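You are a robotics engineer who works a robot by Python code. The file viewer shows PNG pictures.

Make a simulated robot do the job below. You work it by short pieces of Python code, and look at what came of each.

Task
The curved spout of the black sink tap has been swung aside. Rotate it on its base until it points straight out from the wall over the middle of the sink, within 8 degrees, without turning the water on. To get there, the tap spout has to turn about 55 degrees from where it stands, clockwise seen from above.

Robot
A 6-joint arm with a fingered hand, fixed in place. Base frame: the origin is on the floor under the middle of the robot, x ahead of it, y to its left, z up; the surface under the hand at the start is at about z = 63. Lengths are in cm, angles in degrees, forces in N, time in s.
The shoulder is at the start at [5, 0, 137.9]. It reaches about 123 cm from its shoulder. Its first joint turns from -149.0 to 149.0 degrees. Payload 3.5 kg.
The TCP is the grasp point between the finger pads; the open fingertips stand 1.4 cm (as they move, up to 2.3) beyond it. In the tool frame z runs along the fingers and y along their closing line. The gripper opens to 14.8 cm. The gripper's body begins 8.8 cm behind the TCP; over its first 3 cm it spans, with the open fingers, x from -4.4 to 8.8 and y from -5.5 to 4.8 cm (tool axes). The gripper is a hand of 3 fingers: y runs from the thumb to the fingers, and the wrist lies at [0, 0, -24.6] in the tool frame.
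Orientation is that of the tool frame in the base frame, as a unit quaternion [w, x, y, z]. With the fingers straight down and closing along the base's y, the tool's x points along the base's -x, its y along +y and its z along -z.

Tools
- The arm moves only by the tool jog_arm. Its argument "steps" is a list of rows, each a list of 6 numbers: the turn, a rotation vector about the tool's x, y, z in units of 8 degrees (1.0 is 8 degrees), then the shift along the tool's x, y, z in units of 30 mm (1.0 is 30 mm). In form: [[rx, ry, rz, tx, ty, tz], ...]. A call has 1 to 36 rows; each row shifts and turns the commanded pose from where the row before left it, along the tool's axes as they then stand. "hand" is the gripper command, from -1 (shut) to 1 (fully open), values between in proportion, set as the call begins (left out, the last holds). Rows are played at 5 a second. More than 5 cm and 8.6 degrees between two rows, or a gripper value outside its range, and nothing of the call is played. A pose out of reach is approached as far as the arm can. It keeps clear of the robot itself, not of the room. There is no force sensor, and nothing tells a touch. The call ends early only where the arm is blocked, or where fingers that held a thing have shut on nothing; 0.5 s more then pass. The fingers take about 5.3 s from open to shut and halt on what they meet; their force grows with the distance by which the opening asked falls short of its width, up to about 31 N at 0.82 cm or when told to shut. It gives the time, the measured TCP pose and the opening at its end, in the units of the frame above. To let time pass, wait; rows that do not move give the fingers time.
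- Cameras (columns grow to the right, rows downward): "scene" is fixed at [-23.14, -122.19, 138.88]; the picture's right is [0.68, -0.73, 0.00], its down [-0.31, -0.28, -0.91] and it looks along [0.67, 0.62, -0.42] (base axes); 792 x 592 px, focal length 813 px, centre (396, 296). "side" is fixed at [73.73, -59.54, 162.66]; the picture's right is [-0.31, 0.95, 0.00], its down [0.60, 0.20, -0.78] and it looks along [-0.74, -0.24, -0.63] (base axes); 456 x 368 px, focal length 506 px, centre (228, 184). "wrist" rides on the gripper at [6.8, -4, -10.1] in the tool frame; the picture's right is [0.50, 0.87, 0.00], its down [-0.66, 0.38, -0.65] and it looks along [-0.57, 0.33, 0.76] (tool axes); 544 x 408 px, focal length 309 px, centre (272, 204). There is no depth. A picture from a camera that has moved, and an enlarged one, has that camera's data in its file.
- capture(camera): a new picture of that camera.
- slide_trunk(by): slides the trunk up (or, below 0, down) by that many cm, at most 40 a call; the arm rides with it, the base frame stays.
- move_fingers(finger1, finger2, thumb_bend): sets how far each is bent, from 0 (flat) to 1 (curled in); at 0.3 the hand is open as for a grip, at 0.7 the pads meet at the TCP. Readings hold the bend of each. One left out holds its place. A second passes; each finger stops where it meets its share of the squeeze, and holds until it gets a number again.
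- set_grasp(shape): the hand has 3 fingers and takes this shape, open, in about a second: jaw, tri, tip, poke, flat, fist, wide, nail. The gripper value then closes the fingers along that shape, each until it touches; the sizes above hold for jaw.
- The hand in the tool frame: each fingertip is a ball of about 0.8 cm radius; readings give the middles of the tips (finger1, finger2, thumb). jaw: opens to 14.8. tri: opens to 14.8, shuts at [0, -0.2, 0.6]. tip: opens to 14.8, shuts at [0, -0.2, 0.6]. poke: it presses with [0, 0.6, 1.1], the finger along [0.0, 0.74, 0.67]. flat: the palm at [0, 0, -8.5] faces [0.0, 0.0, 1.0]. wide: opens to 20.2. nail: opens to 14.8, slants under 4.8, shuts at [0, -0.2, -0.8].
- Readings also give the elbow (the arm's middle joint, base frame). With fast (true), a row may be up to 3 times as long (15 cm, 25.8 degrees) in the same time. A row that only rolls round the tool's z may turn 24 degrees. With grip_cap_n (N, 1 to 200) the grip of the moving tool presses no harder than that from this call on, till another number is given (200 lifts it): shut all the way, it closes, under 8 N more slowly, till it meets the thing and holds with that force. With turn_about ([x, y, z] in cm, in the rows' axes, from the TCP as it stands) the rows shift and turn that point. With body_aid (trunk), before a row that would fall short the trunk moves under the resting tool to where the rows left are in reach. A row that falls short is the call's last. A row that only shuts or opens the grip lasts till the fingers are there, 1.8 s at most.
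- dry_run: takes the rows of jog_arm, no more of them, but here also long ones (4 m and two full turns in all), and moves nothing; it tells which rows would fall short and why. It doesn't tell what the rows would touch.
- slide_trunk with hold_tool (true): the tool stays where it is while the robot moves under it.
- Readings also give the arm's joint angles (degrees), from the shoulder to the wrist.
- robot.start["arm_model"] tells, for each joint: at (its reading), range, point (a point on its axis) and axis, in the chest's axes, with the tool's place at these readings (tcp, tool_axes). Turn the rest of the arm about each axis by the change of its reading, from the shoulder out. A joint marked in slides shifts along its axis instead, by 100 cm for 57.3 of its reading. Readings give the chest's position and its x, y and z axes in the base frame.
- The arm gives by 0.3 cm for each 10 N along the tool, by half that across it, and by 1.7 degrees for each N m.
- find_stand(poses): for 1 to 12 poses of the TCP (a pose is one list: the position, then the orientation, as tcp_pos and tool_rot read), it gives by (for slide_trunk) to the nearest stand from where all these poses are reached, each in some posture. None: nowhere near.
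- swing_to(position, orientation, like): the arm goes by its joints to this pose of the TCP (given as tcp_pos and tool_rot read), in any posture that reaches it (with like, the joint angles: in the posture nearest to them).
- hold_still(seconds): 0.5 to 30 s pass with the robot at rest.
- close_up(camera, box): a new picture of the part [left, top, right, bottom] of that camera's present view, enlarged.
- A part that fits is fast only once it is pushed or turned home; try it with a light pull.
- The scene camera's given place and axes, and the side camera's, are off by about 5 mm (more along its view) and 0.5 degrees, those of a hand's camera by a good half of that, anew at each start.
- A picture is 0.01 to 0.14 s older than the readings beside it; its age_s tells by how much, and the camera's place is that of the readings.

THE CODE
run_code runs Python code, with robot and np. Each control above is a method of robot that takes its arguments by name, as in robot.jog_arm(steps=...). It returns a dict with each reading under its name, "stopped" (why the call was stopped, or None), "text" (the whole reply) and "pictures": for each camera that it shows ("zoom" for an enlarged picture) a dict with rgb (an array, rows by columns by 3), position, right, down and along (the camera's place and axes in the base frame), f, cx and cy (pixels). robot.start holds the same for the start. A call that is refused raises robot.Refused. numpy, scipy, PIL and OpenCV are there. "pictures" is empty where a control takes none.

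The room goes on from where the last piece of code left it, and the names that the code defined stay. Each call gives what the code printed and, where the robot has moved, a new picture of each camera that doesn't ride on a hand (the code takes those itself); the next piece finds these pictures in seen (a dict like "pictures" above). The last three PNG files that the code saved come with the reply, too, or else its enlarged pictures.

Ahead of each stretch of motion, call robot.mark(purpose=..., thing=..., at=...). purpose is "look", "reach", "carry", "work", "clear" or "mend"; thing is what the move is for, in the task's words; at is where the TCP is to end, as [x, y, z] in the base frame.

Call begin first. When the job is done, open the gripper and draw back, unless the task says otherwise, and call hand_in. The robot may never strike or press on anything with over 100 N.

Request:
begin()

```text
The code runs in /workdir/runs/start0.
t: 0.0
tcp_pos: [31.88, -55.18, 113.23]
tool_rot: [0.0, 0.0, 1.0, 0.0]
finger_gap: 14.8
shape: jaw
bend: [0.3, 0.3, 0.3]
fingertips: [[7.14, 4.12, 0.55], [-7.09, 4.08, 0.61], [0.07, -8.25, 0.62]]
joint angles: [64.0, 0.0, 4.9, 5.1, 0.0, -90.0, -154.0]
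elbow: [27.48, -45.98, 137.89]
trunk travel left (down, up): [-89.4, 7.6]
chest position: [-0.02, -0.06, 138.01]
chest axes: [[1.0, 0.0, 0.0], [0.0, 1.0, 0.0], [0.0, 0.0, 1.0]]
at 0 s; pictures: scene, side
```

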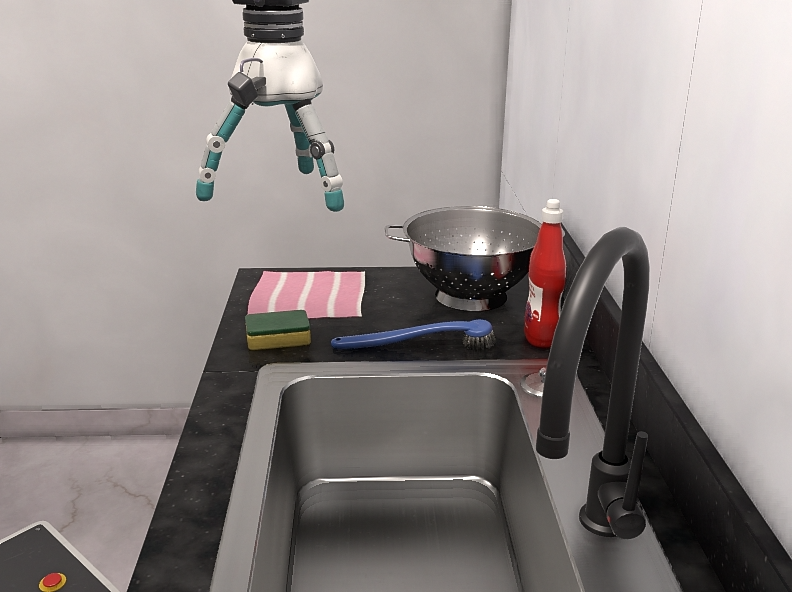

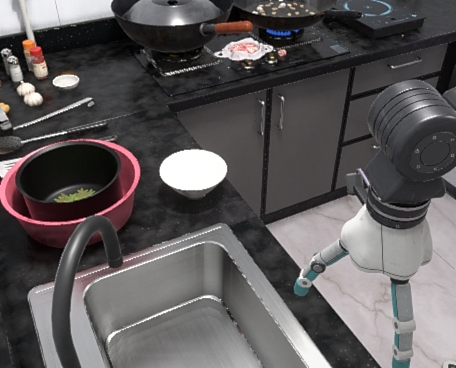

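```python
from PIL import Image
import json
s=robot.start
print(s.keys())
print(s['arm_model'])
for k,p in s['pictures'].items():
    print(k,{a:b for a,b in p.items() if a!='rgb'})
w=robot.capture(camera='wrist')
print(w['text'])
p=w['pictures']['wrist']; W0=p
print({a:b for a,b in p.items() if a!='rgb'})
Image.fromarray(p['rgb']).resize((1088,816),Image.LANCZOS).save('w0.png')
z1=robot.close_up(camera='scene',box=[480,200,740,570])['pictures']['zoom']
z2=robot.close_up(camera='side',box=[0,180,250,368])['pictures']['zoom']
Image.fromarray(z1['rgb']).save('z1.png');Image.fromarray(z2['rgb']).save('z2.png')
for p in (z1,z2): print(p['rgb'].shape,{a:b for a,b in p.items() if a!='rgb'})
```

```text
dict_keys(['stopped', 'text', 't', 'tcp_pos', 'tool_rot', 'finger_gap', 'shape', 'bend', 'fingertips', 'joint angles', 'elbow', 'trunk travel left (down, up)', 'chest position', 'chest axes', 'pictures', 'arm_model'])
{'at': [64.01, 0.0, 4.88, 5.09, -0.01, -90.0, -154.01], 'range': [[-147.0, 147.0], [0.0, 0.0], [0.0, 16.0], [0.0, 16.0], [-164.0, 164.0], [-115.0, 115.0], [-172.0, 172.0]], 'point': [[5.0, 0.01, -10.99], [5.0, 0.01, 0.01], [22.76, -36.42, 0.01], [27.53, -46.2, 0.01], [27.53, -46.2, 0.01], [31.91, -55.18, 0.01], [31.91, -55.18, -6.49]], 'axis': [[0.0, 0.0, -1.0], [0.0, 0.0, 0.0], [0.4382, -0.8989, 0.0], [0.4382, -0.8989, 0.0], [0.4382, -0.8989, 0.0], [-0.8989, -0.4382, 0.0002], [-0.0001, -0.0001, -1.0]], 'slides': [False, False, True, True, False, False, False], 'tcp': [31.91, -55.19, -24.56], 'tool_axes': [[-1.0, 0.0, 0.0001], [0.0, 1.0, -0.0001], [-0.0001, -0.0001, -1.0]]}
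scene {'position': array([ -23.14, -122.19,  138.88]), 'right': array([ 0.6794, -0.7338,  0.    ]), 'down': array([-0.3051, -0.2825, -0.9095]), 'along': array([ 0.6674,  0.6179, -0.4158]), 'f': 813.3, 'cx': 396.0, 'cy': 296.0, 'age_s': 0.091}
wrist {'position': array([ 24.96, -59.  , 123.54]), 'right': array([-4.981e-01,  8.671e-01,  4.000e-04]), 'down': array([0.6578, 0.3776, 0.6517]), 'along': array([ 0.565 ,  0.3249, -0.7585]), 'f': 309.3, 'cx': 272.0, 'cy': 204.0, 'age_s': 0.034}
side {'position': array([ 73.73, -59.54, 162.66]), 'right': array([-0.3116,  0.9502,  0.    ]), 'down': array([ 0.5977,  0.196 , -0.7774]), 'along': array([-0.7387, -0.2423, -0.629 ]), 'f': 505.5, 'cx': 228.0, 'cy': 184.0, 'age_s': 0.076}
taken
{'position': array([ 24.96, -59.  , 123.54]), 'right': array([-4.981e-01,  8.671e-01,  4.000e-04]), 'down': array([0.6578, 0.3776, 0.6517]), 'along': array([ 0.565 ,  0.3249, -0.7585]), 'f': 309.3, 'cx': 272.0, 'cy': 204.0, 'age_s': 0.034}
(592, 792, 3) {'position': array([ -23.14, -122.19,  138.88]), 'right': array([ 0.6794, -0.7338,  0.    ]), 'down': array([-0.3051, -0.2825, -0.9095]), 'along': array([ 0.6674,  0.6179, -0.4158]), 'f': 1301.2, 'cx': 158.4, 'cy': 153.6, 'age_s': 0.091}
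(368, 456, 3) {'position': array([ 73.73, -59.54, 162.66]), 'right': array([-0.3116,  0.9502,  0.    ]), 'down': array([ 0.5977,  0.196 , -0.7774]), 'along': array([-0.7387, -0.2423, -0.629 ]), 'f': 922.1, 'cx': 415.9, 'cy': 32.4, 'age_s': 0.076}
at 0 s; pictures: w0.png, z1.png, z2.png
```

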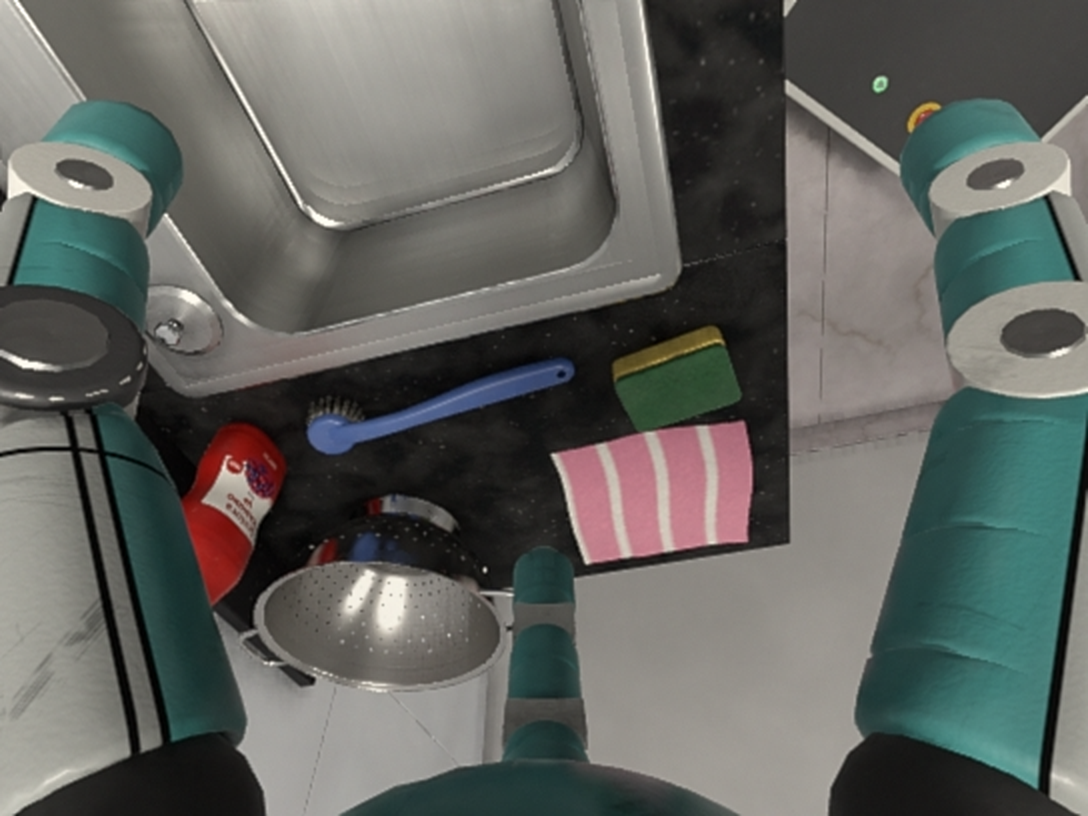

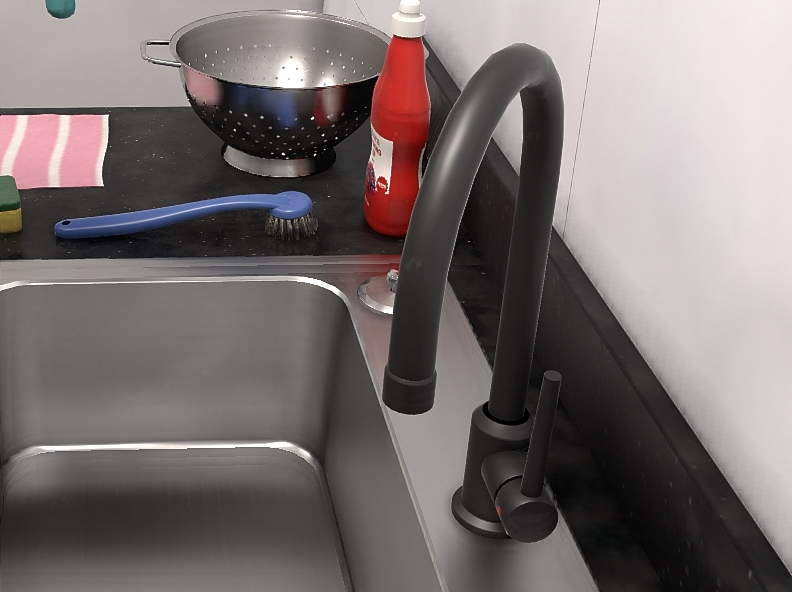

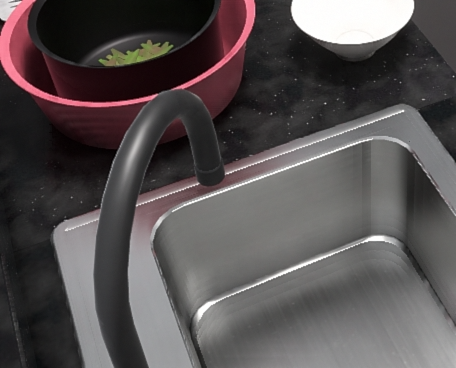

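```python
S0=s['pictures']['scene'];D0=s['pictures']['side']
def ray(p,u,v):
    d=p['along']+p['right']*(u-p['cx'])/p['f']+p['down']*(v-p['cy'])/p['f']
    return np.array(p['position'],float),d/np.linalg.norm(d)
def proj(p,X):
    d=np.array(X,float)-p['position']
    z=d@p['along']
    return np.stack([p['cx']+p['f']*(d@p['right'])/z,p['cy']+p['f']*(d@p['down'])/z],-1)
def tri(*rs):
    A=np.zeros((3,3));b=np.zeros(3)
    for o,d in rs:
        M=np.eye(3)-np.outer(d,d);A+=M;b+=M@o
    X=np.linalg.solve(A,b)
    return X,[round(float(np.linalg.norm(np.cross(X-o,d))),2) for o,d in rs]
def onz(p,u,v,z):
    o,d=ray(p,u,v);return o+d*(z-o[2])/d[2]
np.set_printoptions(precision=2,suppress=True)
print('tip',tri(ray(z1,409,400),ray(z2,211,177)))
print('top',tri(ray(z1,518,66),ray(z2,165,108)))
print('brush hole',tri(ray(S0,337,341),ray(W0,562/2,371/2)))
print('sink corner',tri(ray(S0,261,366),ray(W0,677/2,284/2)))
print('counter corner',tri(ray(S0,238,268),ray(W0,790/2,543/2)))
print('counter seam',tri(ray(S0,203,372),ray(W0,786/2,241/2)))
a=robot.close_up(camera='scene',box=[510,400,690,550])['pictures']['zoom']
b=robot.close_up(camera='scene',box=[500,210,720,410])['pictures']['zoom']
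c=robot.close_up(camera='side',box=[20,205,170,368])['pictures']['zoom']
Image.fromarray(a['rgb']).save('a.png');Image.fromarray(b['rgb']).save('b.png');Image.fromarray(c['rgb']).resize((912,736),Image.LANCZOS).save('c.png')
```

```text
tip (array([ 25.72, -94.52, 100.18]), [0.22, 0.22])
top (array([ 33.1 , -93.27, 115.76]), [0.94, 0.94])
brush hole (array([ 51.44, -41.54,  81.5 ]), [0.48, 0.48])
sink corner (array([ 40.41, -37.25,  79.95]), [0.66, 0.66])
counter corner (array([59.9 , -6.26, 80.74]), [0.71, 0.71])
counter seam (array([ 33.61, -32.22,  79.7 ]), [0.54, 0.54])
at 0 s; pictures: a.png, b.png, c.png
```

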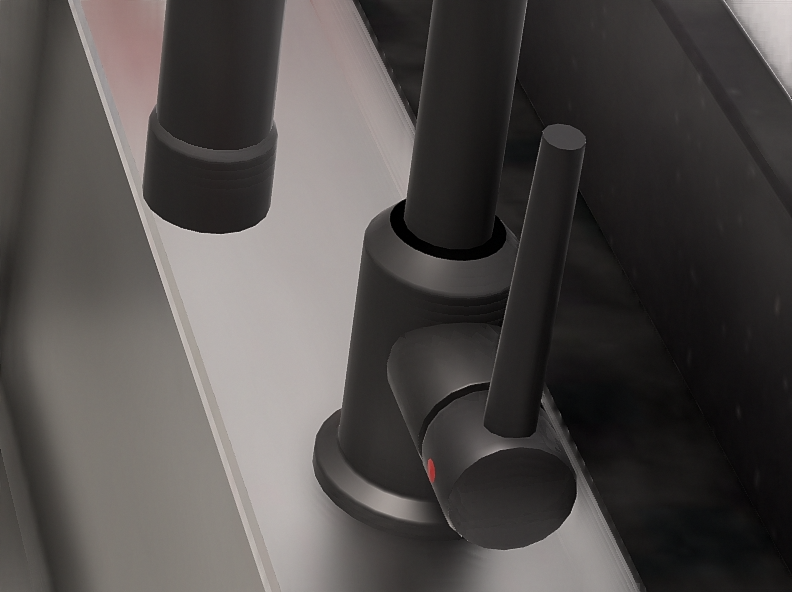

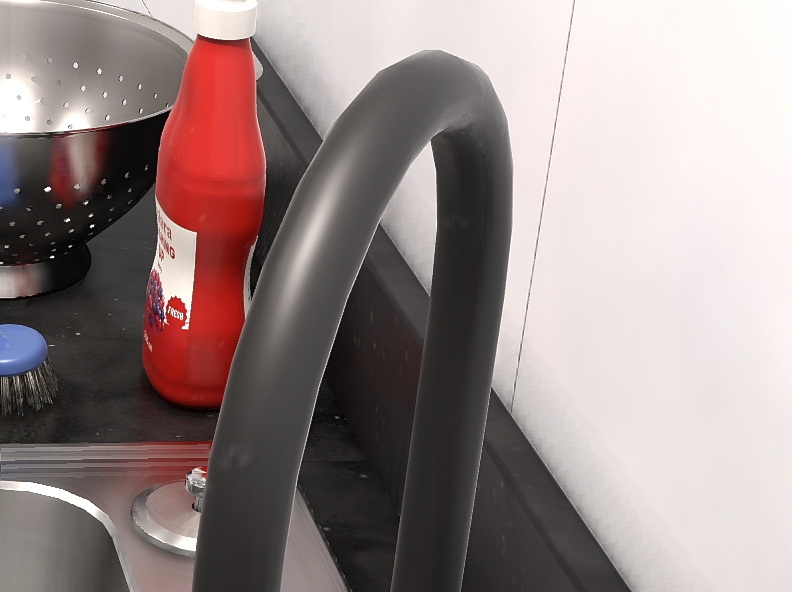

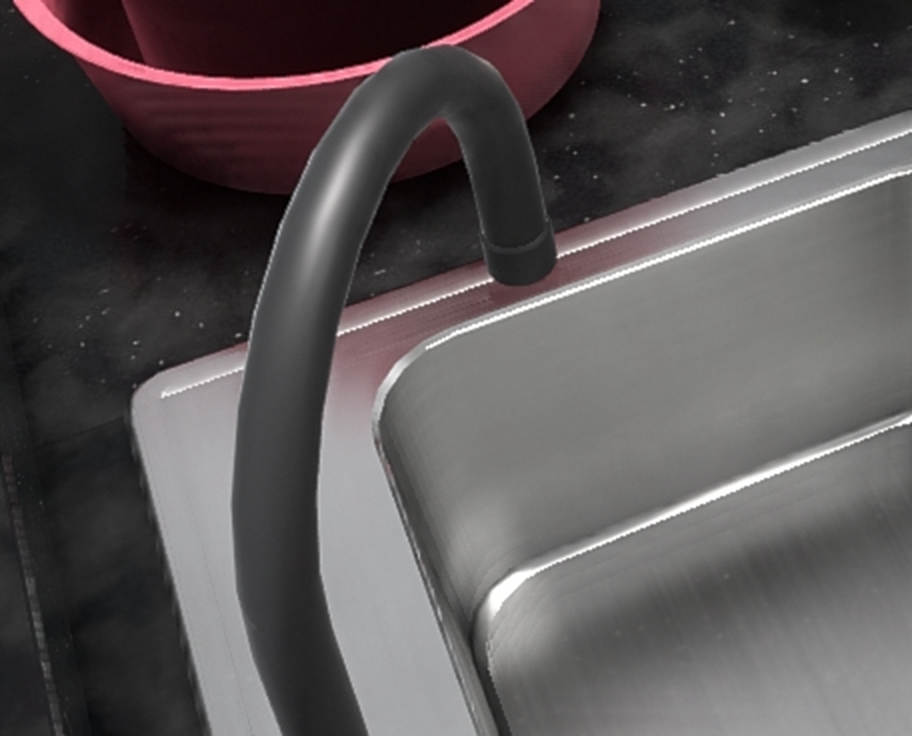

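```python
from scipy.optimize import least_squares
import cv2
def center(q,n=200):
    bx,by,phi,R,zc,zt,r=q[:7]
    e=np.array([np.cos(np.radians(phi)),np.sin(np.radians(phi)),0]);B=np.array([bx,by,0]);Z=np.array([0,0,1.])
    P1=B+np.linspace(80,zc,n)[:,None]*Z
    t=np.linspace(0,np.pi,n)
    P2=B+(R-R*np.cos(t))[:,None]*e+(zc+R*np.sin(t))[:,None]*Z
    P3=B+2*R*e+np.linspace(zc,zt,n//2)[:,None]*Z
    return np.vstack([P1,P2,P3])
edges=[(a,[(433,2),(527,2),(408,200),(497,200),(167,2),(286,2),(157,100),(275,100)]),
(b,[(391,590),(461,590),(415,400),(490,400),(435,250),(508,250),(192,590),(280,590),(213,450),(302,450),(253,300),(345,300),(295,200),(392,200),(435,50),(380,74),(487,78),(511,150)]),
(c,[(x/2,y/2) for x,y in [(279,730),(363,730),(238,600),(326,600),(232,500),(317,500),(238,400),(327,400),(258,300),(348,300),(292,200),(378,200),(476,200),(545,200),(440,44),(443,119),(502,78),(360,87)]])]
def res(q):
    C=center(q,400);out=[]
    for p,pts in edges:
        for u,v in pts:
            o,d=ray(p,u,v)
            out.append(np.linalg.norm(np.cross(C-o,d),axis=1).min()-q[6])
    for p,u,v in [(a,207,197),(c,523/2,263/2)]:
        o,d=ray(p,u,v);out+=list(np.cross(C[-1]-o,d))
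    return np.array(out)
f=least_squares(res,[43,-91,192,9,107,100,1.3]);Q=f.x
print(Q,np.abs(f.fun).max(),f.fun.std())
for z in (79.5,80,80.5,81): print(z,onz(a,420,460,z))
# directions
def ang(p,A,B,z=80):
    P=onz(p,*A,z);R_=onz(p,*B,z);d=R_-P
    return P,R_,np.degrees(np.arctan2(d[1],d[0]))
print('counter front scene',ang(S0,(128,590),(238,268)))
print('counter front wrist',ang(W0,(783/2,5/2),(790/2,543/2)))
print('sink back inner scene',ang(a,(272,590),(74,2)))
print('sink far edge scene',ang(S0,(270,364),(540,360)))
print('sink near edge side',ang(c,(165/2,395/2),(905/2,131/2)))
print('sink back edge side',ang(c,(205/2,730/2),(132/2,420/2)))
print('sink front edge side',ang(D0,(228,226),(330,366)))
print('corners',onz(D0,27,288,80),onz(D0,225,221,80),onz(S0,259,364,80),onz(W0,90,200,80))
def overlay(p,q,name,sc=1):
    im=np.ascontiguousarray(p['rgb'].copy())
    im=cv2.resize(im,None,fx=sc,fy=sc,interpolation=cv2.INTER_CUBIC)
    for u,v in proj(p,center(q,40)):
        cv2.circle(im,(int(u*sc),int(v*sc)),1,(0,255,0),-1)
    Image.fromarray(im).save(name)
overlay(z1,Q,'o1.png');overlay(z2,Q,'o2.png',2)
```

```text
[ 44.94 -90.83 190.56   9.77 105.23 100.19   1.12] 0.29313990333981077 0.179166059743318
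79.5 [ 45.   -90.66  79.5 ]
80 [ 44.42 -90.93  80.  ]
80.5 [ 43.85 -91.19  80.5 ]
81 [ 43.27 -91.46  81.  ]
counter front scene (array([  3.21, -62.28,  80.  ]), array([60.46, -4.25, 80.  ]), np.float64(45.39092715530217))
counter front wrist (array([ 22.9 , -43.76,  80.  ]), array([61.03, -5.85, 80.  ]), np.float64(44.83536998509034))
sink back inner scene (array([ 37.18, -90.69,  80.  ]), array([ 57.6 , -70.11,  80.  ]), np.float64(45.22725829383594))
sink far edge scene (array([ 41.1 , -37.44,  80.  ]), array([ 69.12, -65.92,  80.  ]), np.float64(-45.47170448374442))
sink near edge side (array([  22.58, -117.71,   80.  ]), array([ -3.86, -91.71,  80.  ]), np.float64(135.47123593728344))
sink back edge side (array([  36.47, -106.29,   80.  ]), array([  24.26, -118.29,   80.  ]), np.float64(-135.50575081067646))
sink front edge side (array([ -8.39, -86.48,  80.  ]), array([ 20.4 , -57.72,  80.  ]), np.float64(44.96585053732286))
corners [  22.2  -120.29   80.  ] [ -9.8  -87.69  80.  ] [ 40.   -36.25  80.  ] [ 73.18 -69.8   80.  ]
at 0 s; pictures: o1.png, o2.png
```

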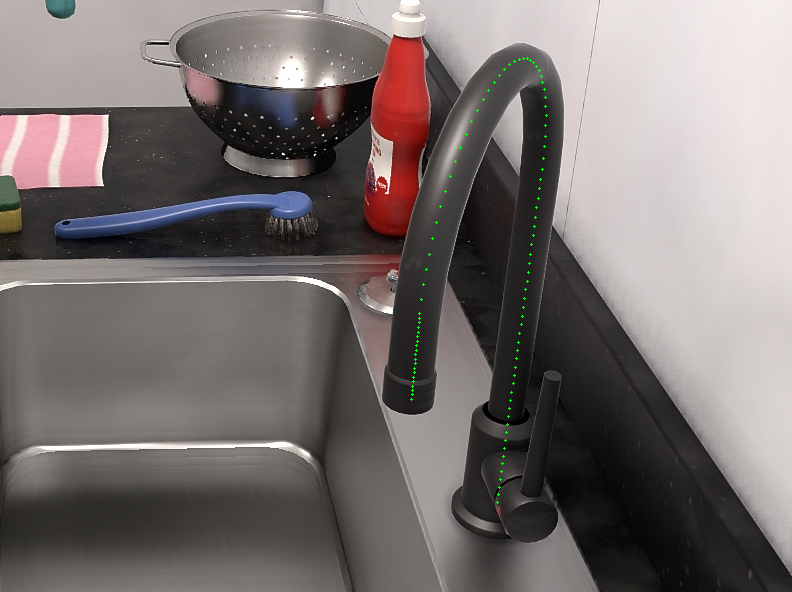

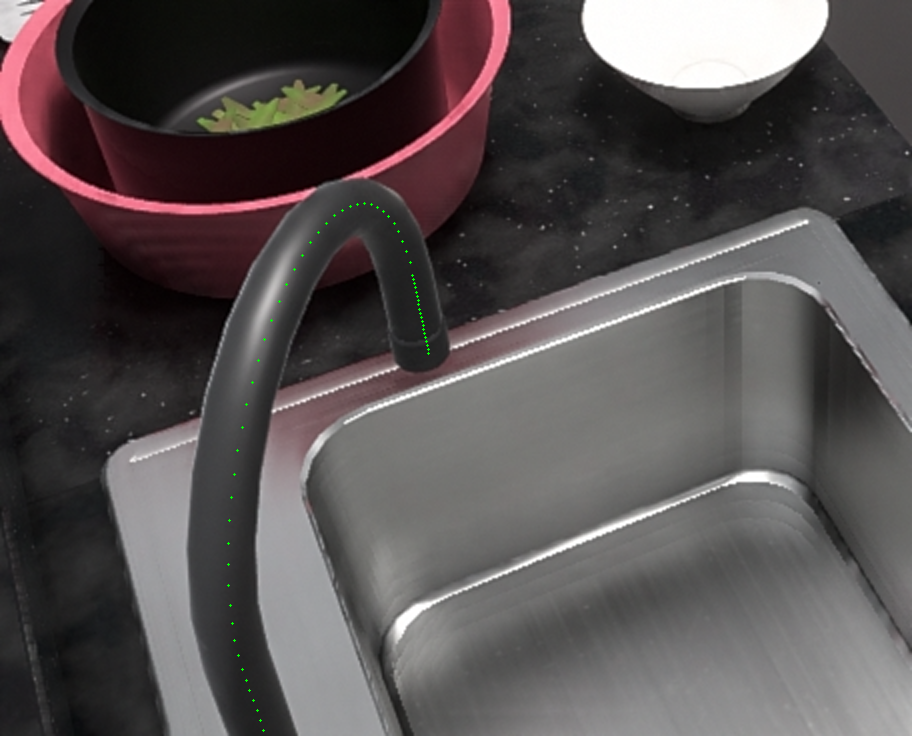

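```python
from scipy.spatial.transform import Rotation as Rot, Slerp
def q2R(q): return Rot.from_quat([q[1],q[2],q[3],q[0]]).as_matrix()
def rows_from(p,R,poses):
    out=[]
    for p2,R2 in poses:
        r=np.degrees(Rot.from_matrix(R.T@R2).as_rotvec())/8
        t=R.T@(p2-p)/3
        out.append([float(x) for x in (*r,*t)]);p,R=p2,R2
    return out
Z=np.array([0,0,1.])
TILT=35
def grasp(q,phi,back=0.3,side=0.6,tilt=TILT):
    bx,by,_,R,zc=q[:5]
    e=np.array([np.cos(np.radians(phi)),np.sin(np.radians(phi)),0]);t=np.radians(tilt)
    n=np.sin(t)*e+np.cos(t)*Z
    y=np.cross(e,Z);z=-n;x=np.cross(y,z)
    P=np.array([bx,by,zc])+R*e+(R+back)*n+side*y
    return P,np.stack([x,y,z],1)
p0=np.array(s['tcp_pos']);R0=q2R(s['tool_rot'])
pp,Rp=grasp(Q,Q[2],back=5.5,side=1.0)
pg,Rg=grasp(Q,Q[2])
print(pp,pg,Rg)
# curved approach
c1=p0+(pp-p0)*0.4+np.array([-1,0,1.0]); c2=pp-Rp[:,2]*2.5+Rp[:,1]*5
N=18
sl=Slerp([0,1],Rot.from_matrix([R0,Rp]))
app=[]
for k in range(1,N+1):
    u=k/N; w_=0.5*u+0.5*(3*u*u-2*u**3)
    P=(1-w_)**3*p0+3*(1-w_)**2*w_*c1+3*(1-w_)*w_**2*c2+w_**3*pp
    v=min(1,u/0.8); v=0.5*v+0.5*(3*v*v-2*v**3)
    app.append((P,sl(v).as_matrix()))
C=center(Q)
for P,R in app:
    dm=min(np.linalg.norm(C-(P+R@np.array(t)),axis=1).min() for t in [[7.1,4.1,.6],[-7.1,4.1,.6],[0,-8.2,.6],[4.5,2.6,1.5],[-4.5,2.6,1.5],[0,-5.2,1.5]])
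    print(P,P-24.6*R[:,2],round(dm-2,1))
rows=rows_from(p0,R0,app)
print(np.abs(np.array(rows)).max(0))
print(robot.dry_run(steps=rows)['text'])
full=app+[(pg,Rg)]+[grasp(Q,ph) for ph in np.linspace(Q[2],135,12)[1:]]
print(robot.dry_run(steps=rows_from(p0,R0,full))['text'])
```

```text
[ 26.55 -93.24 117.73] [ 29.55 -93.09 113.47] [[-0.81 -0.18  0.56]
 [-0.15  0.98  0.11]
 [-0.57  0.   -0.82]]
[ 31.57 -56.66 113.5 ] [ 30.95 -56.72 138.1 ] 26.0
[ 31.18 -58.54 113.85] [ 29.75 -58.69 138.41] 24.2
[ 30.7  -60.78 114.27] [ 28.31 -61.03 138.75] 22.1
[ 30.16 -63.32 114.74] [ 26.68 -63.71 139.09] 19.6
[ 29.56 -66.1  115.26] [ 24.92 -66.67 139.41] 17.0
[ 28.94 -69.06 115.79] [ 23.08 -69.82 139.68] 14.2
[ 28.32 -72.12 116.33] [ 21.23 -73.08 139.87] 11.3
[ 27.71 -75.18 116.84] [ 19.41 -76.38 139.96] 8.6
[ 27.16 -78.18 117.3 ] [ 17.69 -79.62 139.96] 6.1
[ 26.69 -81.02 117.69] [ 16.14 -82.71 139.85] 4.1
[ 26.32 -83.63 118.  ] [ 14.78 -85.57 139.63] 2.9
[ 26.07 -85.97 118.2 ] [ 13.66 -88.14 139.33] 2.9
[ 25.93 -87.99 118.31] [ 12.8  -90.35 138.97] 2.4
[ 25.91 -89.66 118.31] [ 12.22 -92.2  138.59] 2.5
[ 25.99 -91.   118.23] [ 12.12 -93.59 138.38] 2.9
[ 26.14 -92.02 118.09] [ 12.27 -94.61 138.24] 3.3
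[ 26.34 -92.75 117.91] [ 12.47 -95.34 138.06] 3.6
[ 26.55 -93.24 117.73] [ 12.67 -95.83 137.88] 3.8
[0.03 0.38 0.11 0.23 1.   0.26]
would fall short: row 1, 2, 3, 4, 5, 6, 7, 8, 9, 10, 12, 14, 17 (row 1: the arm can't take that pose from this posture; short by 0.8 cm and 1.0 degrees; another posture of the arm reaches the last pose; with body_aid the robot looks for a place from which the rows are in reach)
fingertips at the last pose, as now bent (base frame): [[20.4, -90.2, 113.3], [31.9, -88.1, 121.4], [28.4, -101.3, 117.4]]
would fall short: row 1, 2, 3, 4, 5, 6, 7, 8, 9, 10, 11, 12, 13, 14, 15, 16, 17, 18, 19, 20, 21, 22, 23, 24, 25, 26, 27, 28, 29, 30 (row 1: the arm can't take that pose from this posture; short by 0.8 cm and 1.0 degrees; no clear posture reaches the last pose from here; with body_aid the robot looks for a place from which the rows are in reach)
fingertips at the last pose, as now bent (base frame): [[33.4, -72.6, 109.1], [41.6, -80.8, 117.2], [28.8, -85.4, 113.1]]
at 0 s; pictures: scene, side
```

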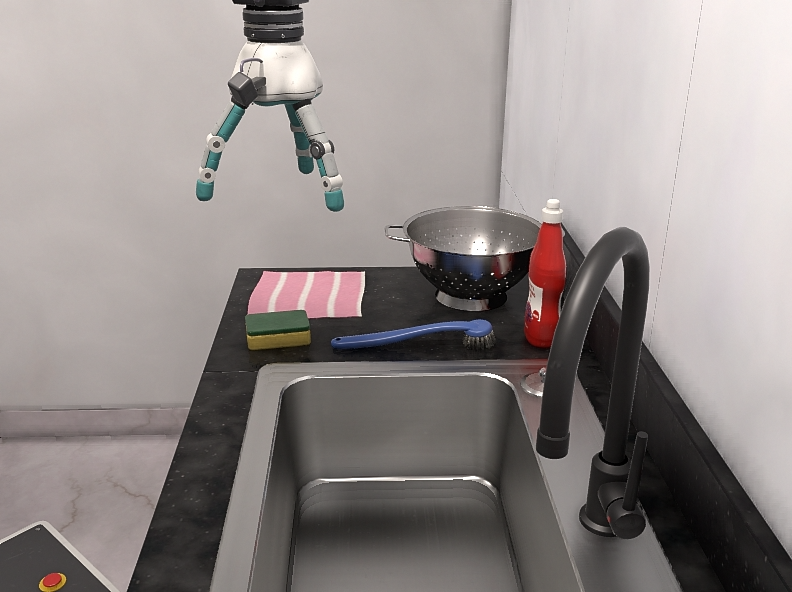

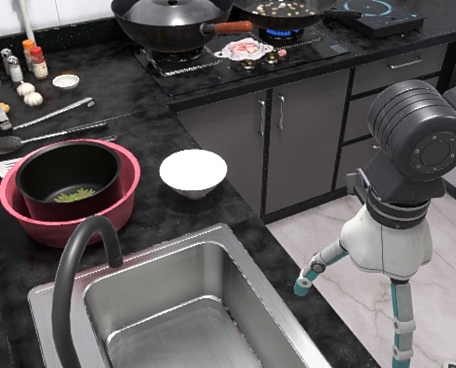

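```python
def dr(rows):
    t=robot.dry_run(steps=rows)['text'];print(t.split('fingertips')[0].strip())
for name,r in [('zero',[[0,0,0,0,0,0]]),('up3',[[0,0,0,0,0,-1]]),('up1x8',[[0,0,0,0,0,-1/3]]*8),('down1x12',[[0,0,0,0,0,1/3]]*12),('-y',[[0,0,0,0,-1,0]]*13),('-y half',[[0,0,0,0,-.5,0]]*26),('tilt',[[0,-.5,0,0,0,0]]*9)]:
    print(name);dr(r)
def R2q(R):
    x,y,z,w=Rot.from_matrix(R).as_quat();return [float(w),float(x),float(y),float(z)]
def pl(P,R): return [float(v) for v in P]+R2q(R)
print(robot.find_stand(poses=[pl(pp,Rp)])['text'])
print(robot.find_stand(poses=[pl(pg,Rg),pl(*grasp(Q,160)),pl(*grasp(Q,135))])['text'])
print(robot.find_stand(poses=[pl(pp,Rp),pl(pg,Rg),pl(*grasp(Q,160)),pl(*grasp(Q,135))])['text'])
```

```text
zero
every row is in reach
up3
would fall short: row 1 (row 1: the arm can't take that pose from this posture; short by 3.1 cm and 0.0 degrees; no clear posture reaches the last pose from here; with body_aid the robot looks for a place from which the rows are in reach)
up1x8
would fall short: row 1, 2, 3, 4, 5, 6, 7, 8 (row 1: the arm can't take that pose from this posture; short by 1.0 cm and 0.0 degrees; no clear posture reaches the last pose from here; with body_aid the robot looks for a place from which the rows are in reach)
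down1x12
would fall short: row 1, 2, 3, 4, 5, 6, 7, 8, 9, 10, 11, 12 (row 1: the arm can't take that pose from this posture; short by 1.0 cm and 0.0 degrees; no clear posture reaches the last pose from here; with body_aid the robot looks for a place from which the rows are in reach)
-y
every row is in reach
-y half
every row is in reach
tilt
would fall short: row 3, 8, 9 (row 3: the arm can't take that pose from this posture; short by 0.2 cm and 4.0 degrees; no clear posture reaches the last pose from here; it does with the tool turned by [0.0, 30.0, 0.0] degrees about the base axes; with body_aid the robot looks for a place from which the rows are in reach)
by: None
by: None
by: None
at 0 s; pictures: scene, side
```

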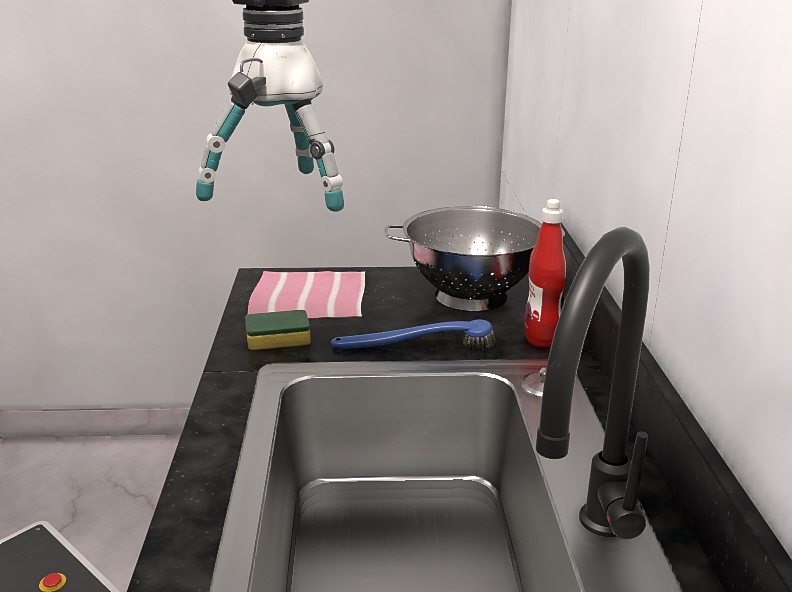

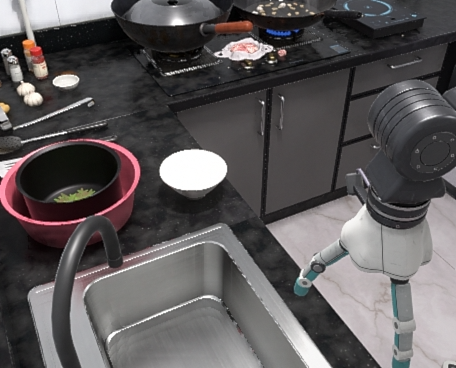

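```python
AM=s['arm_model']
def fk(j):
    P=np.array(AM['tcp'],float);R=np.array(AM['tool_axes'],float).T
    for i in range(6,-1,-1):
        d=j[i]-AM['at'][i];ax=np.array(AM['axis'][i],float);pt=np.array(AM['point'][i],float)
        if not ax.any():continue
        if AM['slides'][i]: P=P+ax*d*100/57.3
        else:
            M=Rot.from_rotvec(ax*np.radians(d)).as_matrix();P=pt+M@(P-pt);R=M@R
    return P,R
def ik(P,R,g):
    def r(x):
        p,r_=fk([x[0],0,x[1]/2,x[1]/2,*x[2:5]])
        return np.r_[p+Z*x[5]-P,np.degrees(Rot.from_matrix(r_.T@R).as_rotvec())]
    return least_squares(r,g).x
print('unflipped',ik(*grasp(Q,Q[2],tilt=45),[85,30,0,-90,-170,135]))
FL=np.diag([-1.,-1,1])
def G(q,phi,back=0.3):
    P,R=grasp(q,phi,back=back,side=-0.6,tilt=45);return P,R@FL
for ph in (Q[2],175,160,145,135): print(ph,G(Q,ph)[0],ik(*G(Q,ph),[85,30,0,-90,0,135]))
L=24.57
pg,Rg=G(Q,Q[2])
w0=p0-L*R0[:,2]; wg=pg-L*Rg[:,2]+0.2*Rg[:,1]; DZ=w0[2]-wg[2]; w1=wg+Z*DZ
print('DZ',DZ)
sl=Slerp([0,1],Rot.from_matrix([R0,Rg]))
N=23
vel=np.minimum(1,np.minimum(np.arange(1,N+1)/3,np.arange(N,0,-1)/4));U=np.cumsum(vel)/vel.sum()
swing=Rot.from_rotvec(np.cross(R0[:,2],Rg[:,2])/np.sin(np.radians(45))*np.radians(45))
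tw=Rot.from_matrix((swing.as_matrix()@R0).T@Rg).as_rotvec();print(np.degrees(tw))
app=[]
for u in U:
    us=1-(1-u)**1.5
    R=Rot.from_rotvec(swing.as_rotvec()*us).as_matrix()@R0@Rot.from_rotvec(tw*u).as_matrix()
    app.append((w0+(w1-w0)*u+L*R[:,2],R))
g=[64,10,0,-90,-154,138]
for P,R in app:
    dm=min(np.linalg.norm(C-(P+R@np.array(t)),axis=1).min() for t in [[4.8,2.8,1.5],[-4.8,2.8,1.5],[0,-5.5,1.5]])
    g=ik(P,R,g);print(P,g,round(dm-2,1))
rows=rows_from(p0,R0,app);A=np.array(rows)
print(np.linalg.norm(A[:,:3],axis=1).max()*8,np.linalg.norm(A[:,3:],axis=1).max()*3)
dr(rows)
turn=[(G(Q,ph)[0]+Z*DZ,G(Q,ph)[1]) for ph in np.linspace(Q[2],135,12)[1:]]
dr(rows_from(p0,R0,app+turn))
```

```text
unflipped [  86.36   30.21   44.79  -94.89 -184.91  129.71]
190.5648532988664 [ 28.45 -94.51 112.35] [ 86.27  30.9   44.79 -94.83  -4.84 129.71]
175 [ 28.06 -89.95 112.35] [ 86.28  25.58  44.66 -83.85   6.19 129.71]
160 [ 28.87 -85.62 112.35] [ 84.6   20.65  42.09 -72.35  18.56 129.71]
145 [ 30.76 -81.63 112.35] [ 80.87  16.39  35.67 -60.51  34.45 129.71]
135 [ 32.57 -79.31 112.35] [ 77.16  14.19  28.02 -53.23  48.36 129.71]
DZ 8.08048485145909
[  0.    -0.   169.44]
[ 32.01 -55.79 113.23] [  64.59   10.23    1.05  -89.72 -151.84  137.79] 29.6
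[ 32.25 -57.01 113.27] [  65.68   10.8     3.16  -89.23 -147.44  137.79] 28.5
[ 32.58 -58.84 113.38] [  67.26   11.66    6.28  -88.65 -140.8   137.79] 27.0
[ 32.87 -60.69 113.57] [  68.76   12.56    9.34  -88.25 -134.11  137.79] 25.6
[ 33.12 -62.54 113.81] [  70.19   13.47   12.35  -88.01 -127.34  137.79] 24.2
[ 33.31 -64.4  114.11] [  71.55   14.41   15.27  -87.91 -120.5   137.79] 23.0
[ 33.44 -66.27 114.46] [  72.85   15.38   18.12  -87.95 -113.59  137.79] 21.6
[ 33.53 -68.15 114.85] [  74.09   16.36   20.87  -88.09 -106.58  137.79] 19.1
[ 33.55 -70.05 115.28] [ 75.27  17.36  23.52 -88.34 -99.49 137.79] 16.6
[ 33.51 -71.95 115.73] [ 76.4   18.38  26.06 -88.67 -92.32 137.79] 14.3
[ 33.42 -73.87 116.21] [ 77.47  19.41  28.49 -89.07 -85.06 137.79] 12.0
[ 33.26 -75.79 116.7 ] [ 78.5   20.46  30.8  -89.52 -77.71 137.79] 9.8
[ 33.05 -77.73 117.19] [ 79.48  21.53  32.98 -90.03 -70.29 137.79] 7.7
[ 32.77 -79.68 117.68] [ 80.41  22.6   35.03 -90.56 -62.79 137.79] 5.8
[ 32.42 -81.64 118.17] [ 81.31  23.69  36.95 -91.13 -55.22 137.79] 4.0
[ 32.02 -83.62 118.64] [ 82.16  24.79  38.71 -91.71 -47.58 137.79] 2.4
[ 31.55 -85.6  119.08] [ 82.98  25.9   40.31 -92.3  -39.89 137.79] 1.2
[ 31.01 -87.6  119.49] [ 83.76  27.02  41.74 -92.89 -32.16 137.79] 0.5
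[ 30.4  -89.61 119.86] [ 84.51  28.15  42.97 -93.47 -24.38 137.79] 0.8
[ 29.72 -91.63 120.16] [ 85.23  29.29  43.96 -94.03 -16.57 137.79] 1.8
[ 29.14 -93.17 120.33] [ 85.75  30.15  44.51 -94.44 -10.7  137.79] 2.8
[ 28.72 -94.19 120.41] [ 86.09  30.72  44.74 -94.7   -6.79 137.79] 3.4
[ 28.49 -94.71 120.43] [ 86.26  31.01  44.79 -94.82  -4.83 137.79] 3.8
8.851147358889975 2.1595746287118702
every row is in reach
every row is in reach
at 0 s; pictures: scene, side
```

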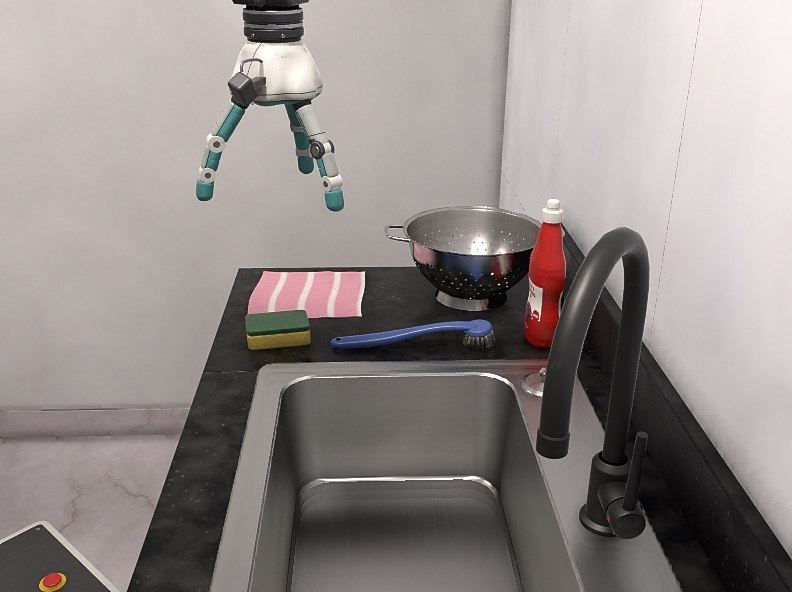

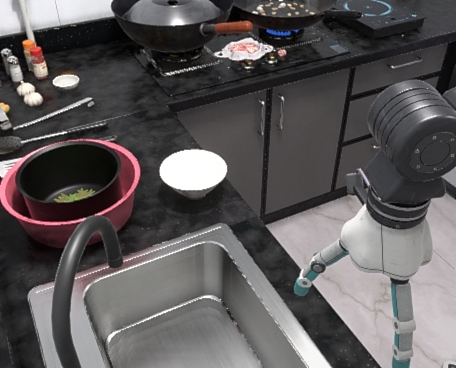

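```python
N=25
vel=np.minimum(1,np.minimum(np.arange(1,N+1)/3,np.arange(N,0,-1)/4));U=np.cumsum(vel)/vel.sum()
p1=w1+L*Rg[:,2]
app=[]
for u in U:
    us=1-max(0,1-u)**1.7
    R=Rot.from_rotvec(swing.as_rotvec()*us).as_matrix()@R0@Rot.from_rotvec(tw*u).as_matrix()
    P=p0+(p1-p0)*u+np.array([-1,0,0])*1.8*np.sin(np.pi*u**2)
    P[2]=w0[2]+L*R[2,2]
    app.append((P,R))
g=[64,10,0,-90,-154,138]
for P,R in app:
    dm=min(np.linalg.norm(C-(P+R@np.array(t)),axis=1).min() for t in [[4.8,2.8,1.5],[-4.8,2.8,1.5],[0,-5.5,1.5]])
    g=ik(P,R,g);print(P,g,round(dm-2,1))
rows=rows_from(p0,R0,app);A=np.array(rows)
print(np.linalg.norm(A[:,:3],axis=1).max()*8,np.linalg.norm(A[:,3:],axis=1).max()*3)
dr(rows)
```

```text
[ 31.83 -55.77 113.23] [  64.75   10.18    1.09  -89.72 -152.24  137.79] 29.7
[ 31.72 -56.94 113.27] [  66.14   10.63    3.25  -89.23 -148.63  137.79] 28.7
[ 31.53 -58.69 113.39] [  68.14   11.35    6.46  -88.72 -143.15  137.79] 27.3
[ 31.33 -60.45 113.58] [  70.03   12.11    9.59  -88.42 -137.57  137.79] 26.0
[ 31.1  -62.21 113.83] [  71.81   12.91   12.63  -88.33 -131.87  137.79] 24.7
[ 30.85 -63.96 114.14] [  73.48   13.75   15.56  -88.4  -126.05  137.79] 23.5
[ 30.58 -65.72 114.49] [  75.05   14.61   18.39  -88.62 -120.09  137.79] 22.3
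[ 30.29 -67.48 114.88] [  76.51   15.51   21.09  -88.95 -113.99  137.79] 20.6
[ 29.98 -69.24 115.3 ] [  77.86   16.43   23.67  -89.37 -107.75  137.79] 18.4
[ 29.66 -70.99 115.74] [  79.12   17.37   26.11  -89.87 -101.38  137.79] 16.2
[ 29.32 -72.75 116.19] [ 80.28  18.33  28.43 -90.41 -94.88 137.79] 14.1
[ 28.99 -74.51 116.66] [ 81.34  19.31  30.61 -90.98 -88.24 137.79] 12.1
[ 28.67 -76.26 117.12] [ 82.31  20.29  32.65 -91.56 -81.49 137.79] 10.2
[ 28.36 -78.02 117.58] [ 83.18  21.29  34.55 -92.13 -74.62 137.79] 8.4
[ 28.08 -79.78 118.02] [ 83.94  22.3   36.31 -92.68 -67.64 137.79] 6.8
[ 27.84 -81.53 118.45] [ 84.61  23.32  37.93 -93.19 -60.55 137.79] 5.3
[ 27.67 -83.29 118.85] [ 85.16  24.34  39.41 -93.65 -53.37 137.79] 4.1
[ 27.56 -85.05 119.23] [ 85.61  25.37  40.73 -94.04 -46.1  137.79] 3.1
[ 27.54 -86.8  119.56] [ 85.96  26.39  41.89 -94.37 -38.74 137.79] 2.5
[ 27.6  -88.56 119.86] [ 86.19  27.42  42.89 -94.61 -31.3  137.79] 2.3
[ 27.76 -90.32 120.1 ] [ 86.32  28.45  43.72 -94.78 -23.8  137.79] 2.4
[ 28.   -92.07 120.29] [ 86.36  29.48  44.34 -94.86 -16.24 137.79] 2.9
[ 28.23 -93.39 120.38] [ 86.33  30.25  44.65 -94.86 -10.55 137.79] 3.3
[ 28.4  -94.27 120.42] [ 86.29  30.76  44.77 -94.84  -6.74 137.79] 3.6
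[ 28.49 -94.71 120.43] [ 86.26  31.01  44.79 -94.82  -4.83 137.79] 3.8
8.196817161699734 1.8469484636942384
every row is in reach
at 0 s; pictures: scene, side
```

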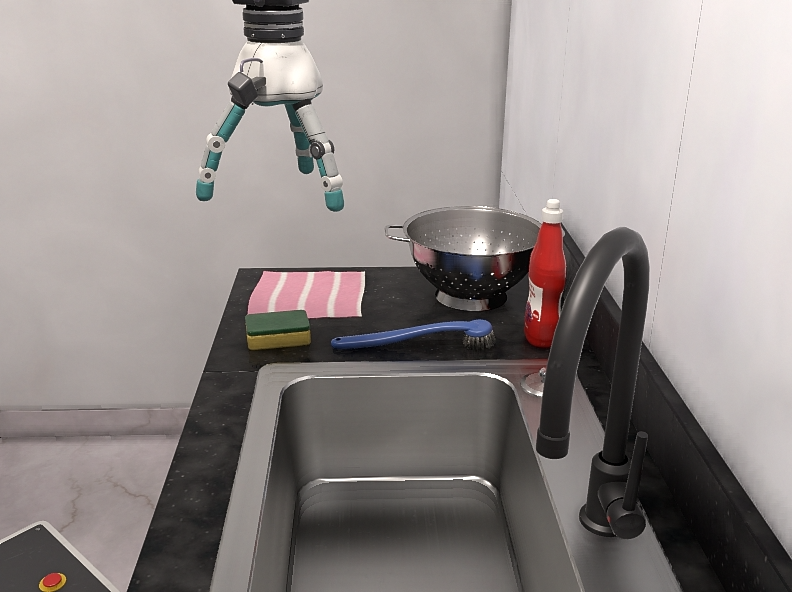

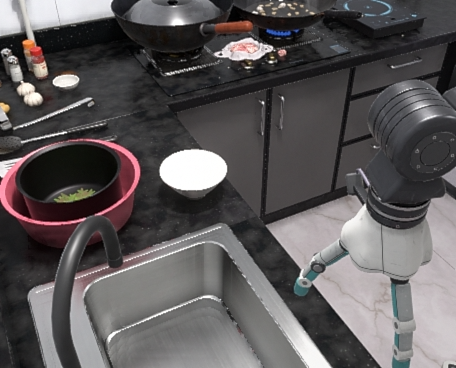

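```python
robot.mark(purpose='reach',thing='tap spout',at=[float(v) for v in pg])
r=robot.jog_arm(steps=rows,hand=0.25)
print(r['text'])
W1=robot.capture(camera='wrist')['pictures']['wrist']
overlay(W1,Q,'w1.png',2)
print(app[-1][0],R2q(app[-1][1]))
```

```text
t: 5.7
tcp_pos: [28.52, -94.82, 120.48]
tool_rot: [-0.035, 0.92, 0.084, 0.381]
finger_gap: 9.4
shape: jaw
bend: [0.45, 0.45, 0.45]
fingertips: [[4.67, 2.8, 0.57], [-4.72, 2.71, 0.57], [0.04, -5.43, 0.65]]
joint angles: [86.3, 0.0, 15.4, 15.6, 44.8, -94.7, -4.8]
elbow: [10.74, -87.7, 137.99]
joints allow a turn about the tool's z of: [170.0, -160.0]
trunk travel left (down, up): [-89.4, 7.6]
chest position: [-0.02, -0.08, 138.01]
chest axes: [[1.0, 0.0, 0.0], [0.0, 1.0, 0.0002], [0.0, -0.0002, 1.0]]
[ 28.49 -94.71 120.43] [-0.03523181968394283, 0.919955800054697, 0.08505713690805838, 0.38105816916644675]
at 6 s; pictures: scene, side, w1.png
```

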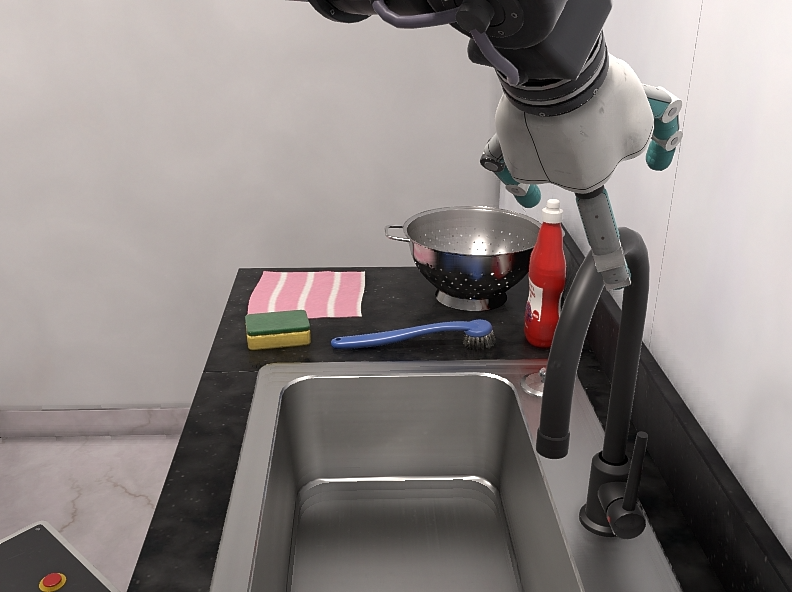

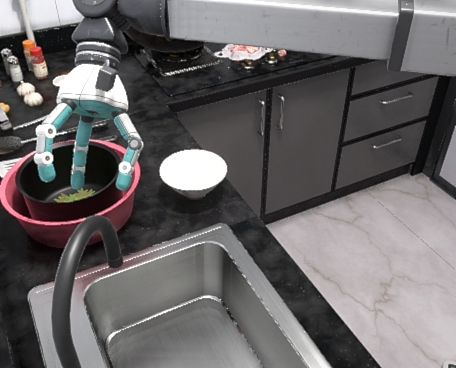

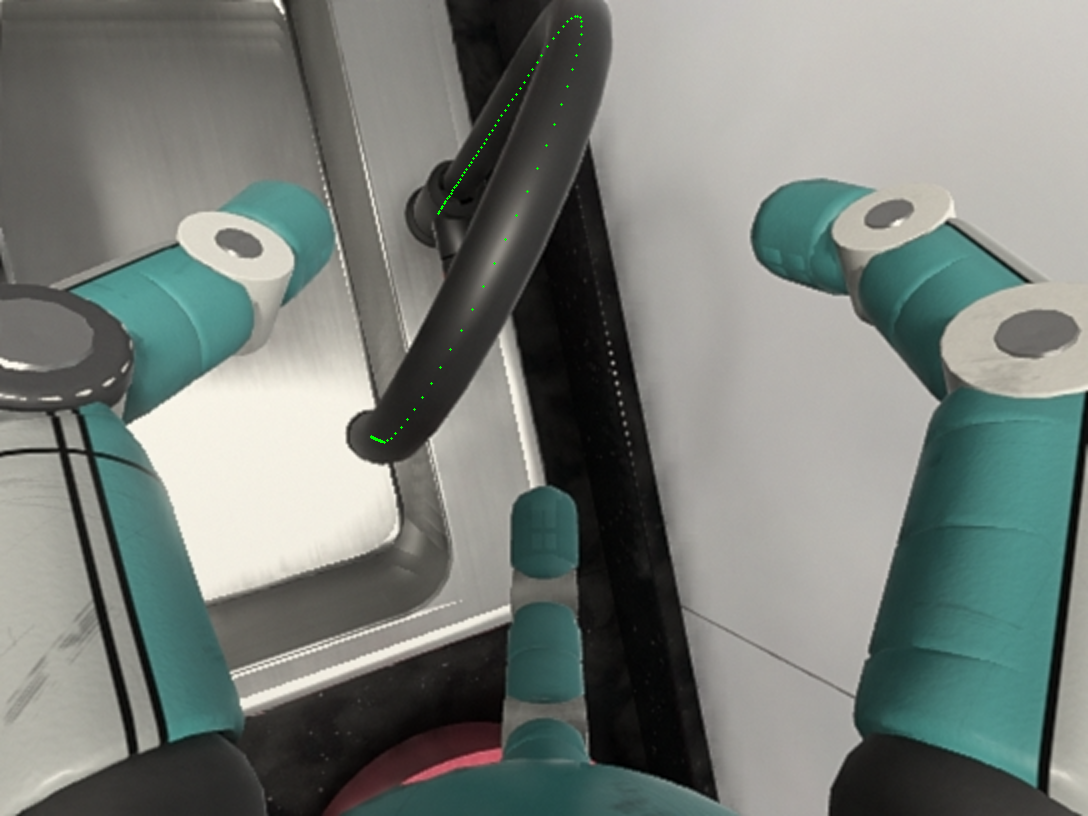

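```python
r=robot.slide_trunk(by=-8.3)
print(r['text'])
W2=robot.capture(camera='wrist')['pictures']['wrist']
overlay(W2,Q,'w2.png',2)
P=np.array(r['tcp_pos']);R=q2R(r['tool_rot'])
Ct=(C-P)@R
print(Ct[np.argmin(np.linalg.norm(Ct,axis=1))])
```

```text
t: 7.2
tcp_pos: [28.42, -94.77, 112.2]
tool_rot: [-0.035, 0.92, 0.084, 0.38]
finger_gap: 9.4
shape: jaw
bend: [0.45, 0.45, 0.45]
fingertips: [[4.67, 2.8, 0.57], [-4.72, 2.71, 0.57], [0.04, -5.43, 0.65]]
joint angles: [86.3, 0.0, 15.4, 15.6, 44.7, -94.8, -4.8]
elbow: [10.46, -87.97, 129.66]
trunk travel left (down, up): [-81.1, 15.9]
chest position: [-0.01, 0.03, 129.51]
chest axes: [[1.0, 0.0, 0.0], [0.0, 1.0, 0.0], [0.0, 0.0, 1.0]]
[ 0.04 -0.85  0.25]
at 7 s; pictures: scene, side, w2.png
```

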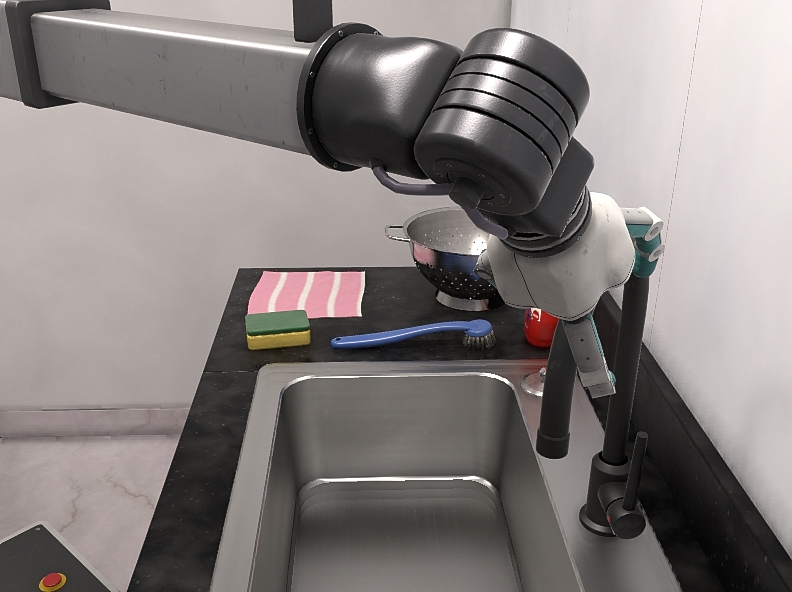

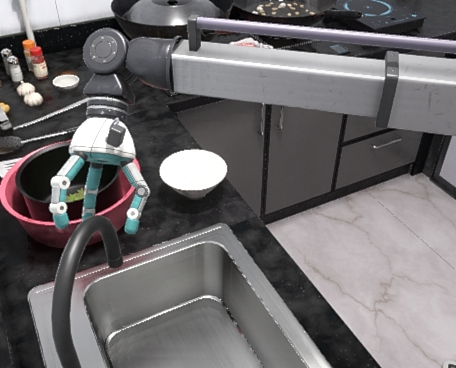

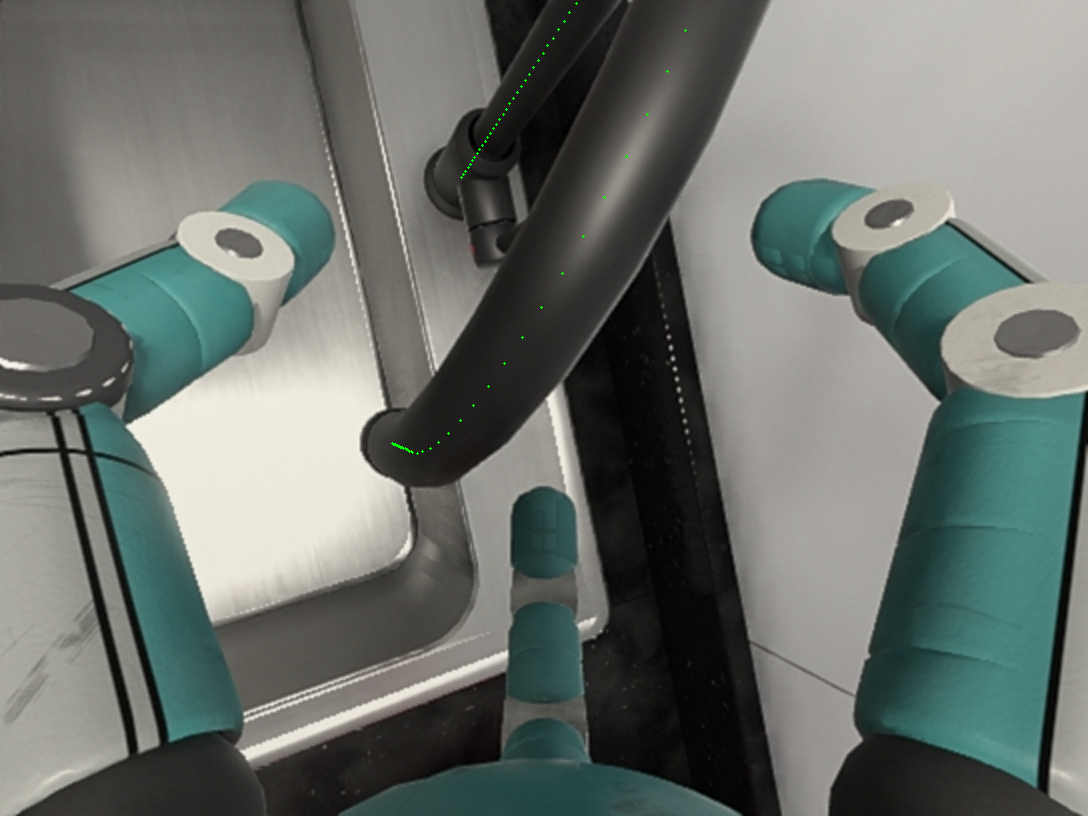

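```python
r=robot.jog_arm(steps=[[0]*6]*3,hand=-1,grip_cap_n=18)
print(r['text'])
W3=robot.capture(camera='wrist')['pictures']['wrist']
overlay(W3,Q,'w3.png',2)
```

```text
t: 11.3
tcp_pos: [28.55, -94.79, 112.16]
tool_rot: [-0.036, 0.92, 0.085, 0.38]
finger_gap: 1.67
shape: jaw
bend: [0.7, 0.7, 0.61]
fingertips: [[0.51, 0.5, 0.55], [-0.53, 0.52, 0.56], [0.0, -2.62, 0.59]]
joint angles: [86.2, 0.0, 15.4, 15.6, 44.7, -94.8, -4.7]
elbow: [10.8, -87.89, 129.67]
joints allow a turn about the tool's z of: [170.0, -160.0]
trunk travel left (down, up): [-81.1, 15.9]
chest position: [0.03, -0.02, 129.5]
chest axes: [[1.0, 0.0004, -0.0003], [-0.0004, 1.0, 0.0005], [0.0003, -0.0005, 1.0]]
at 11 s; pictures: scene, side, w3.png
```

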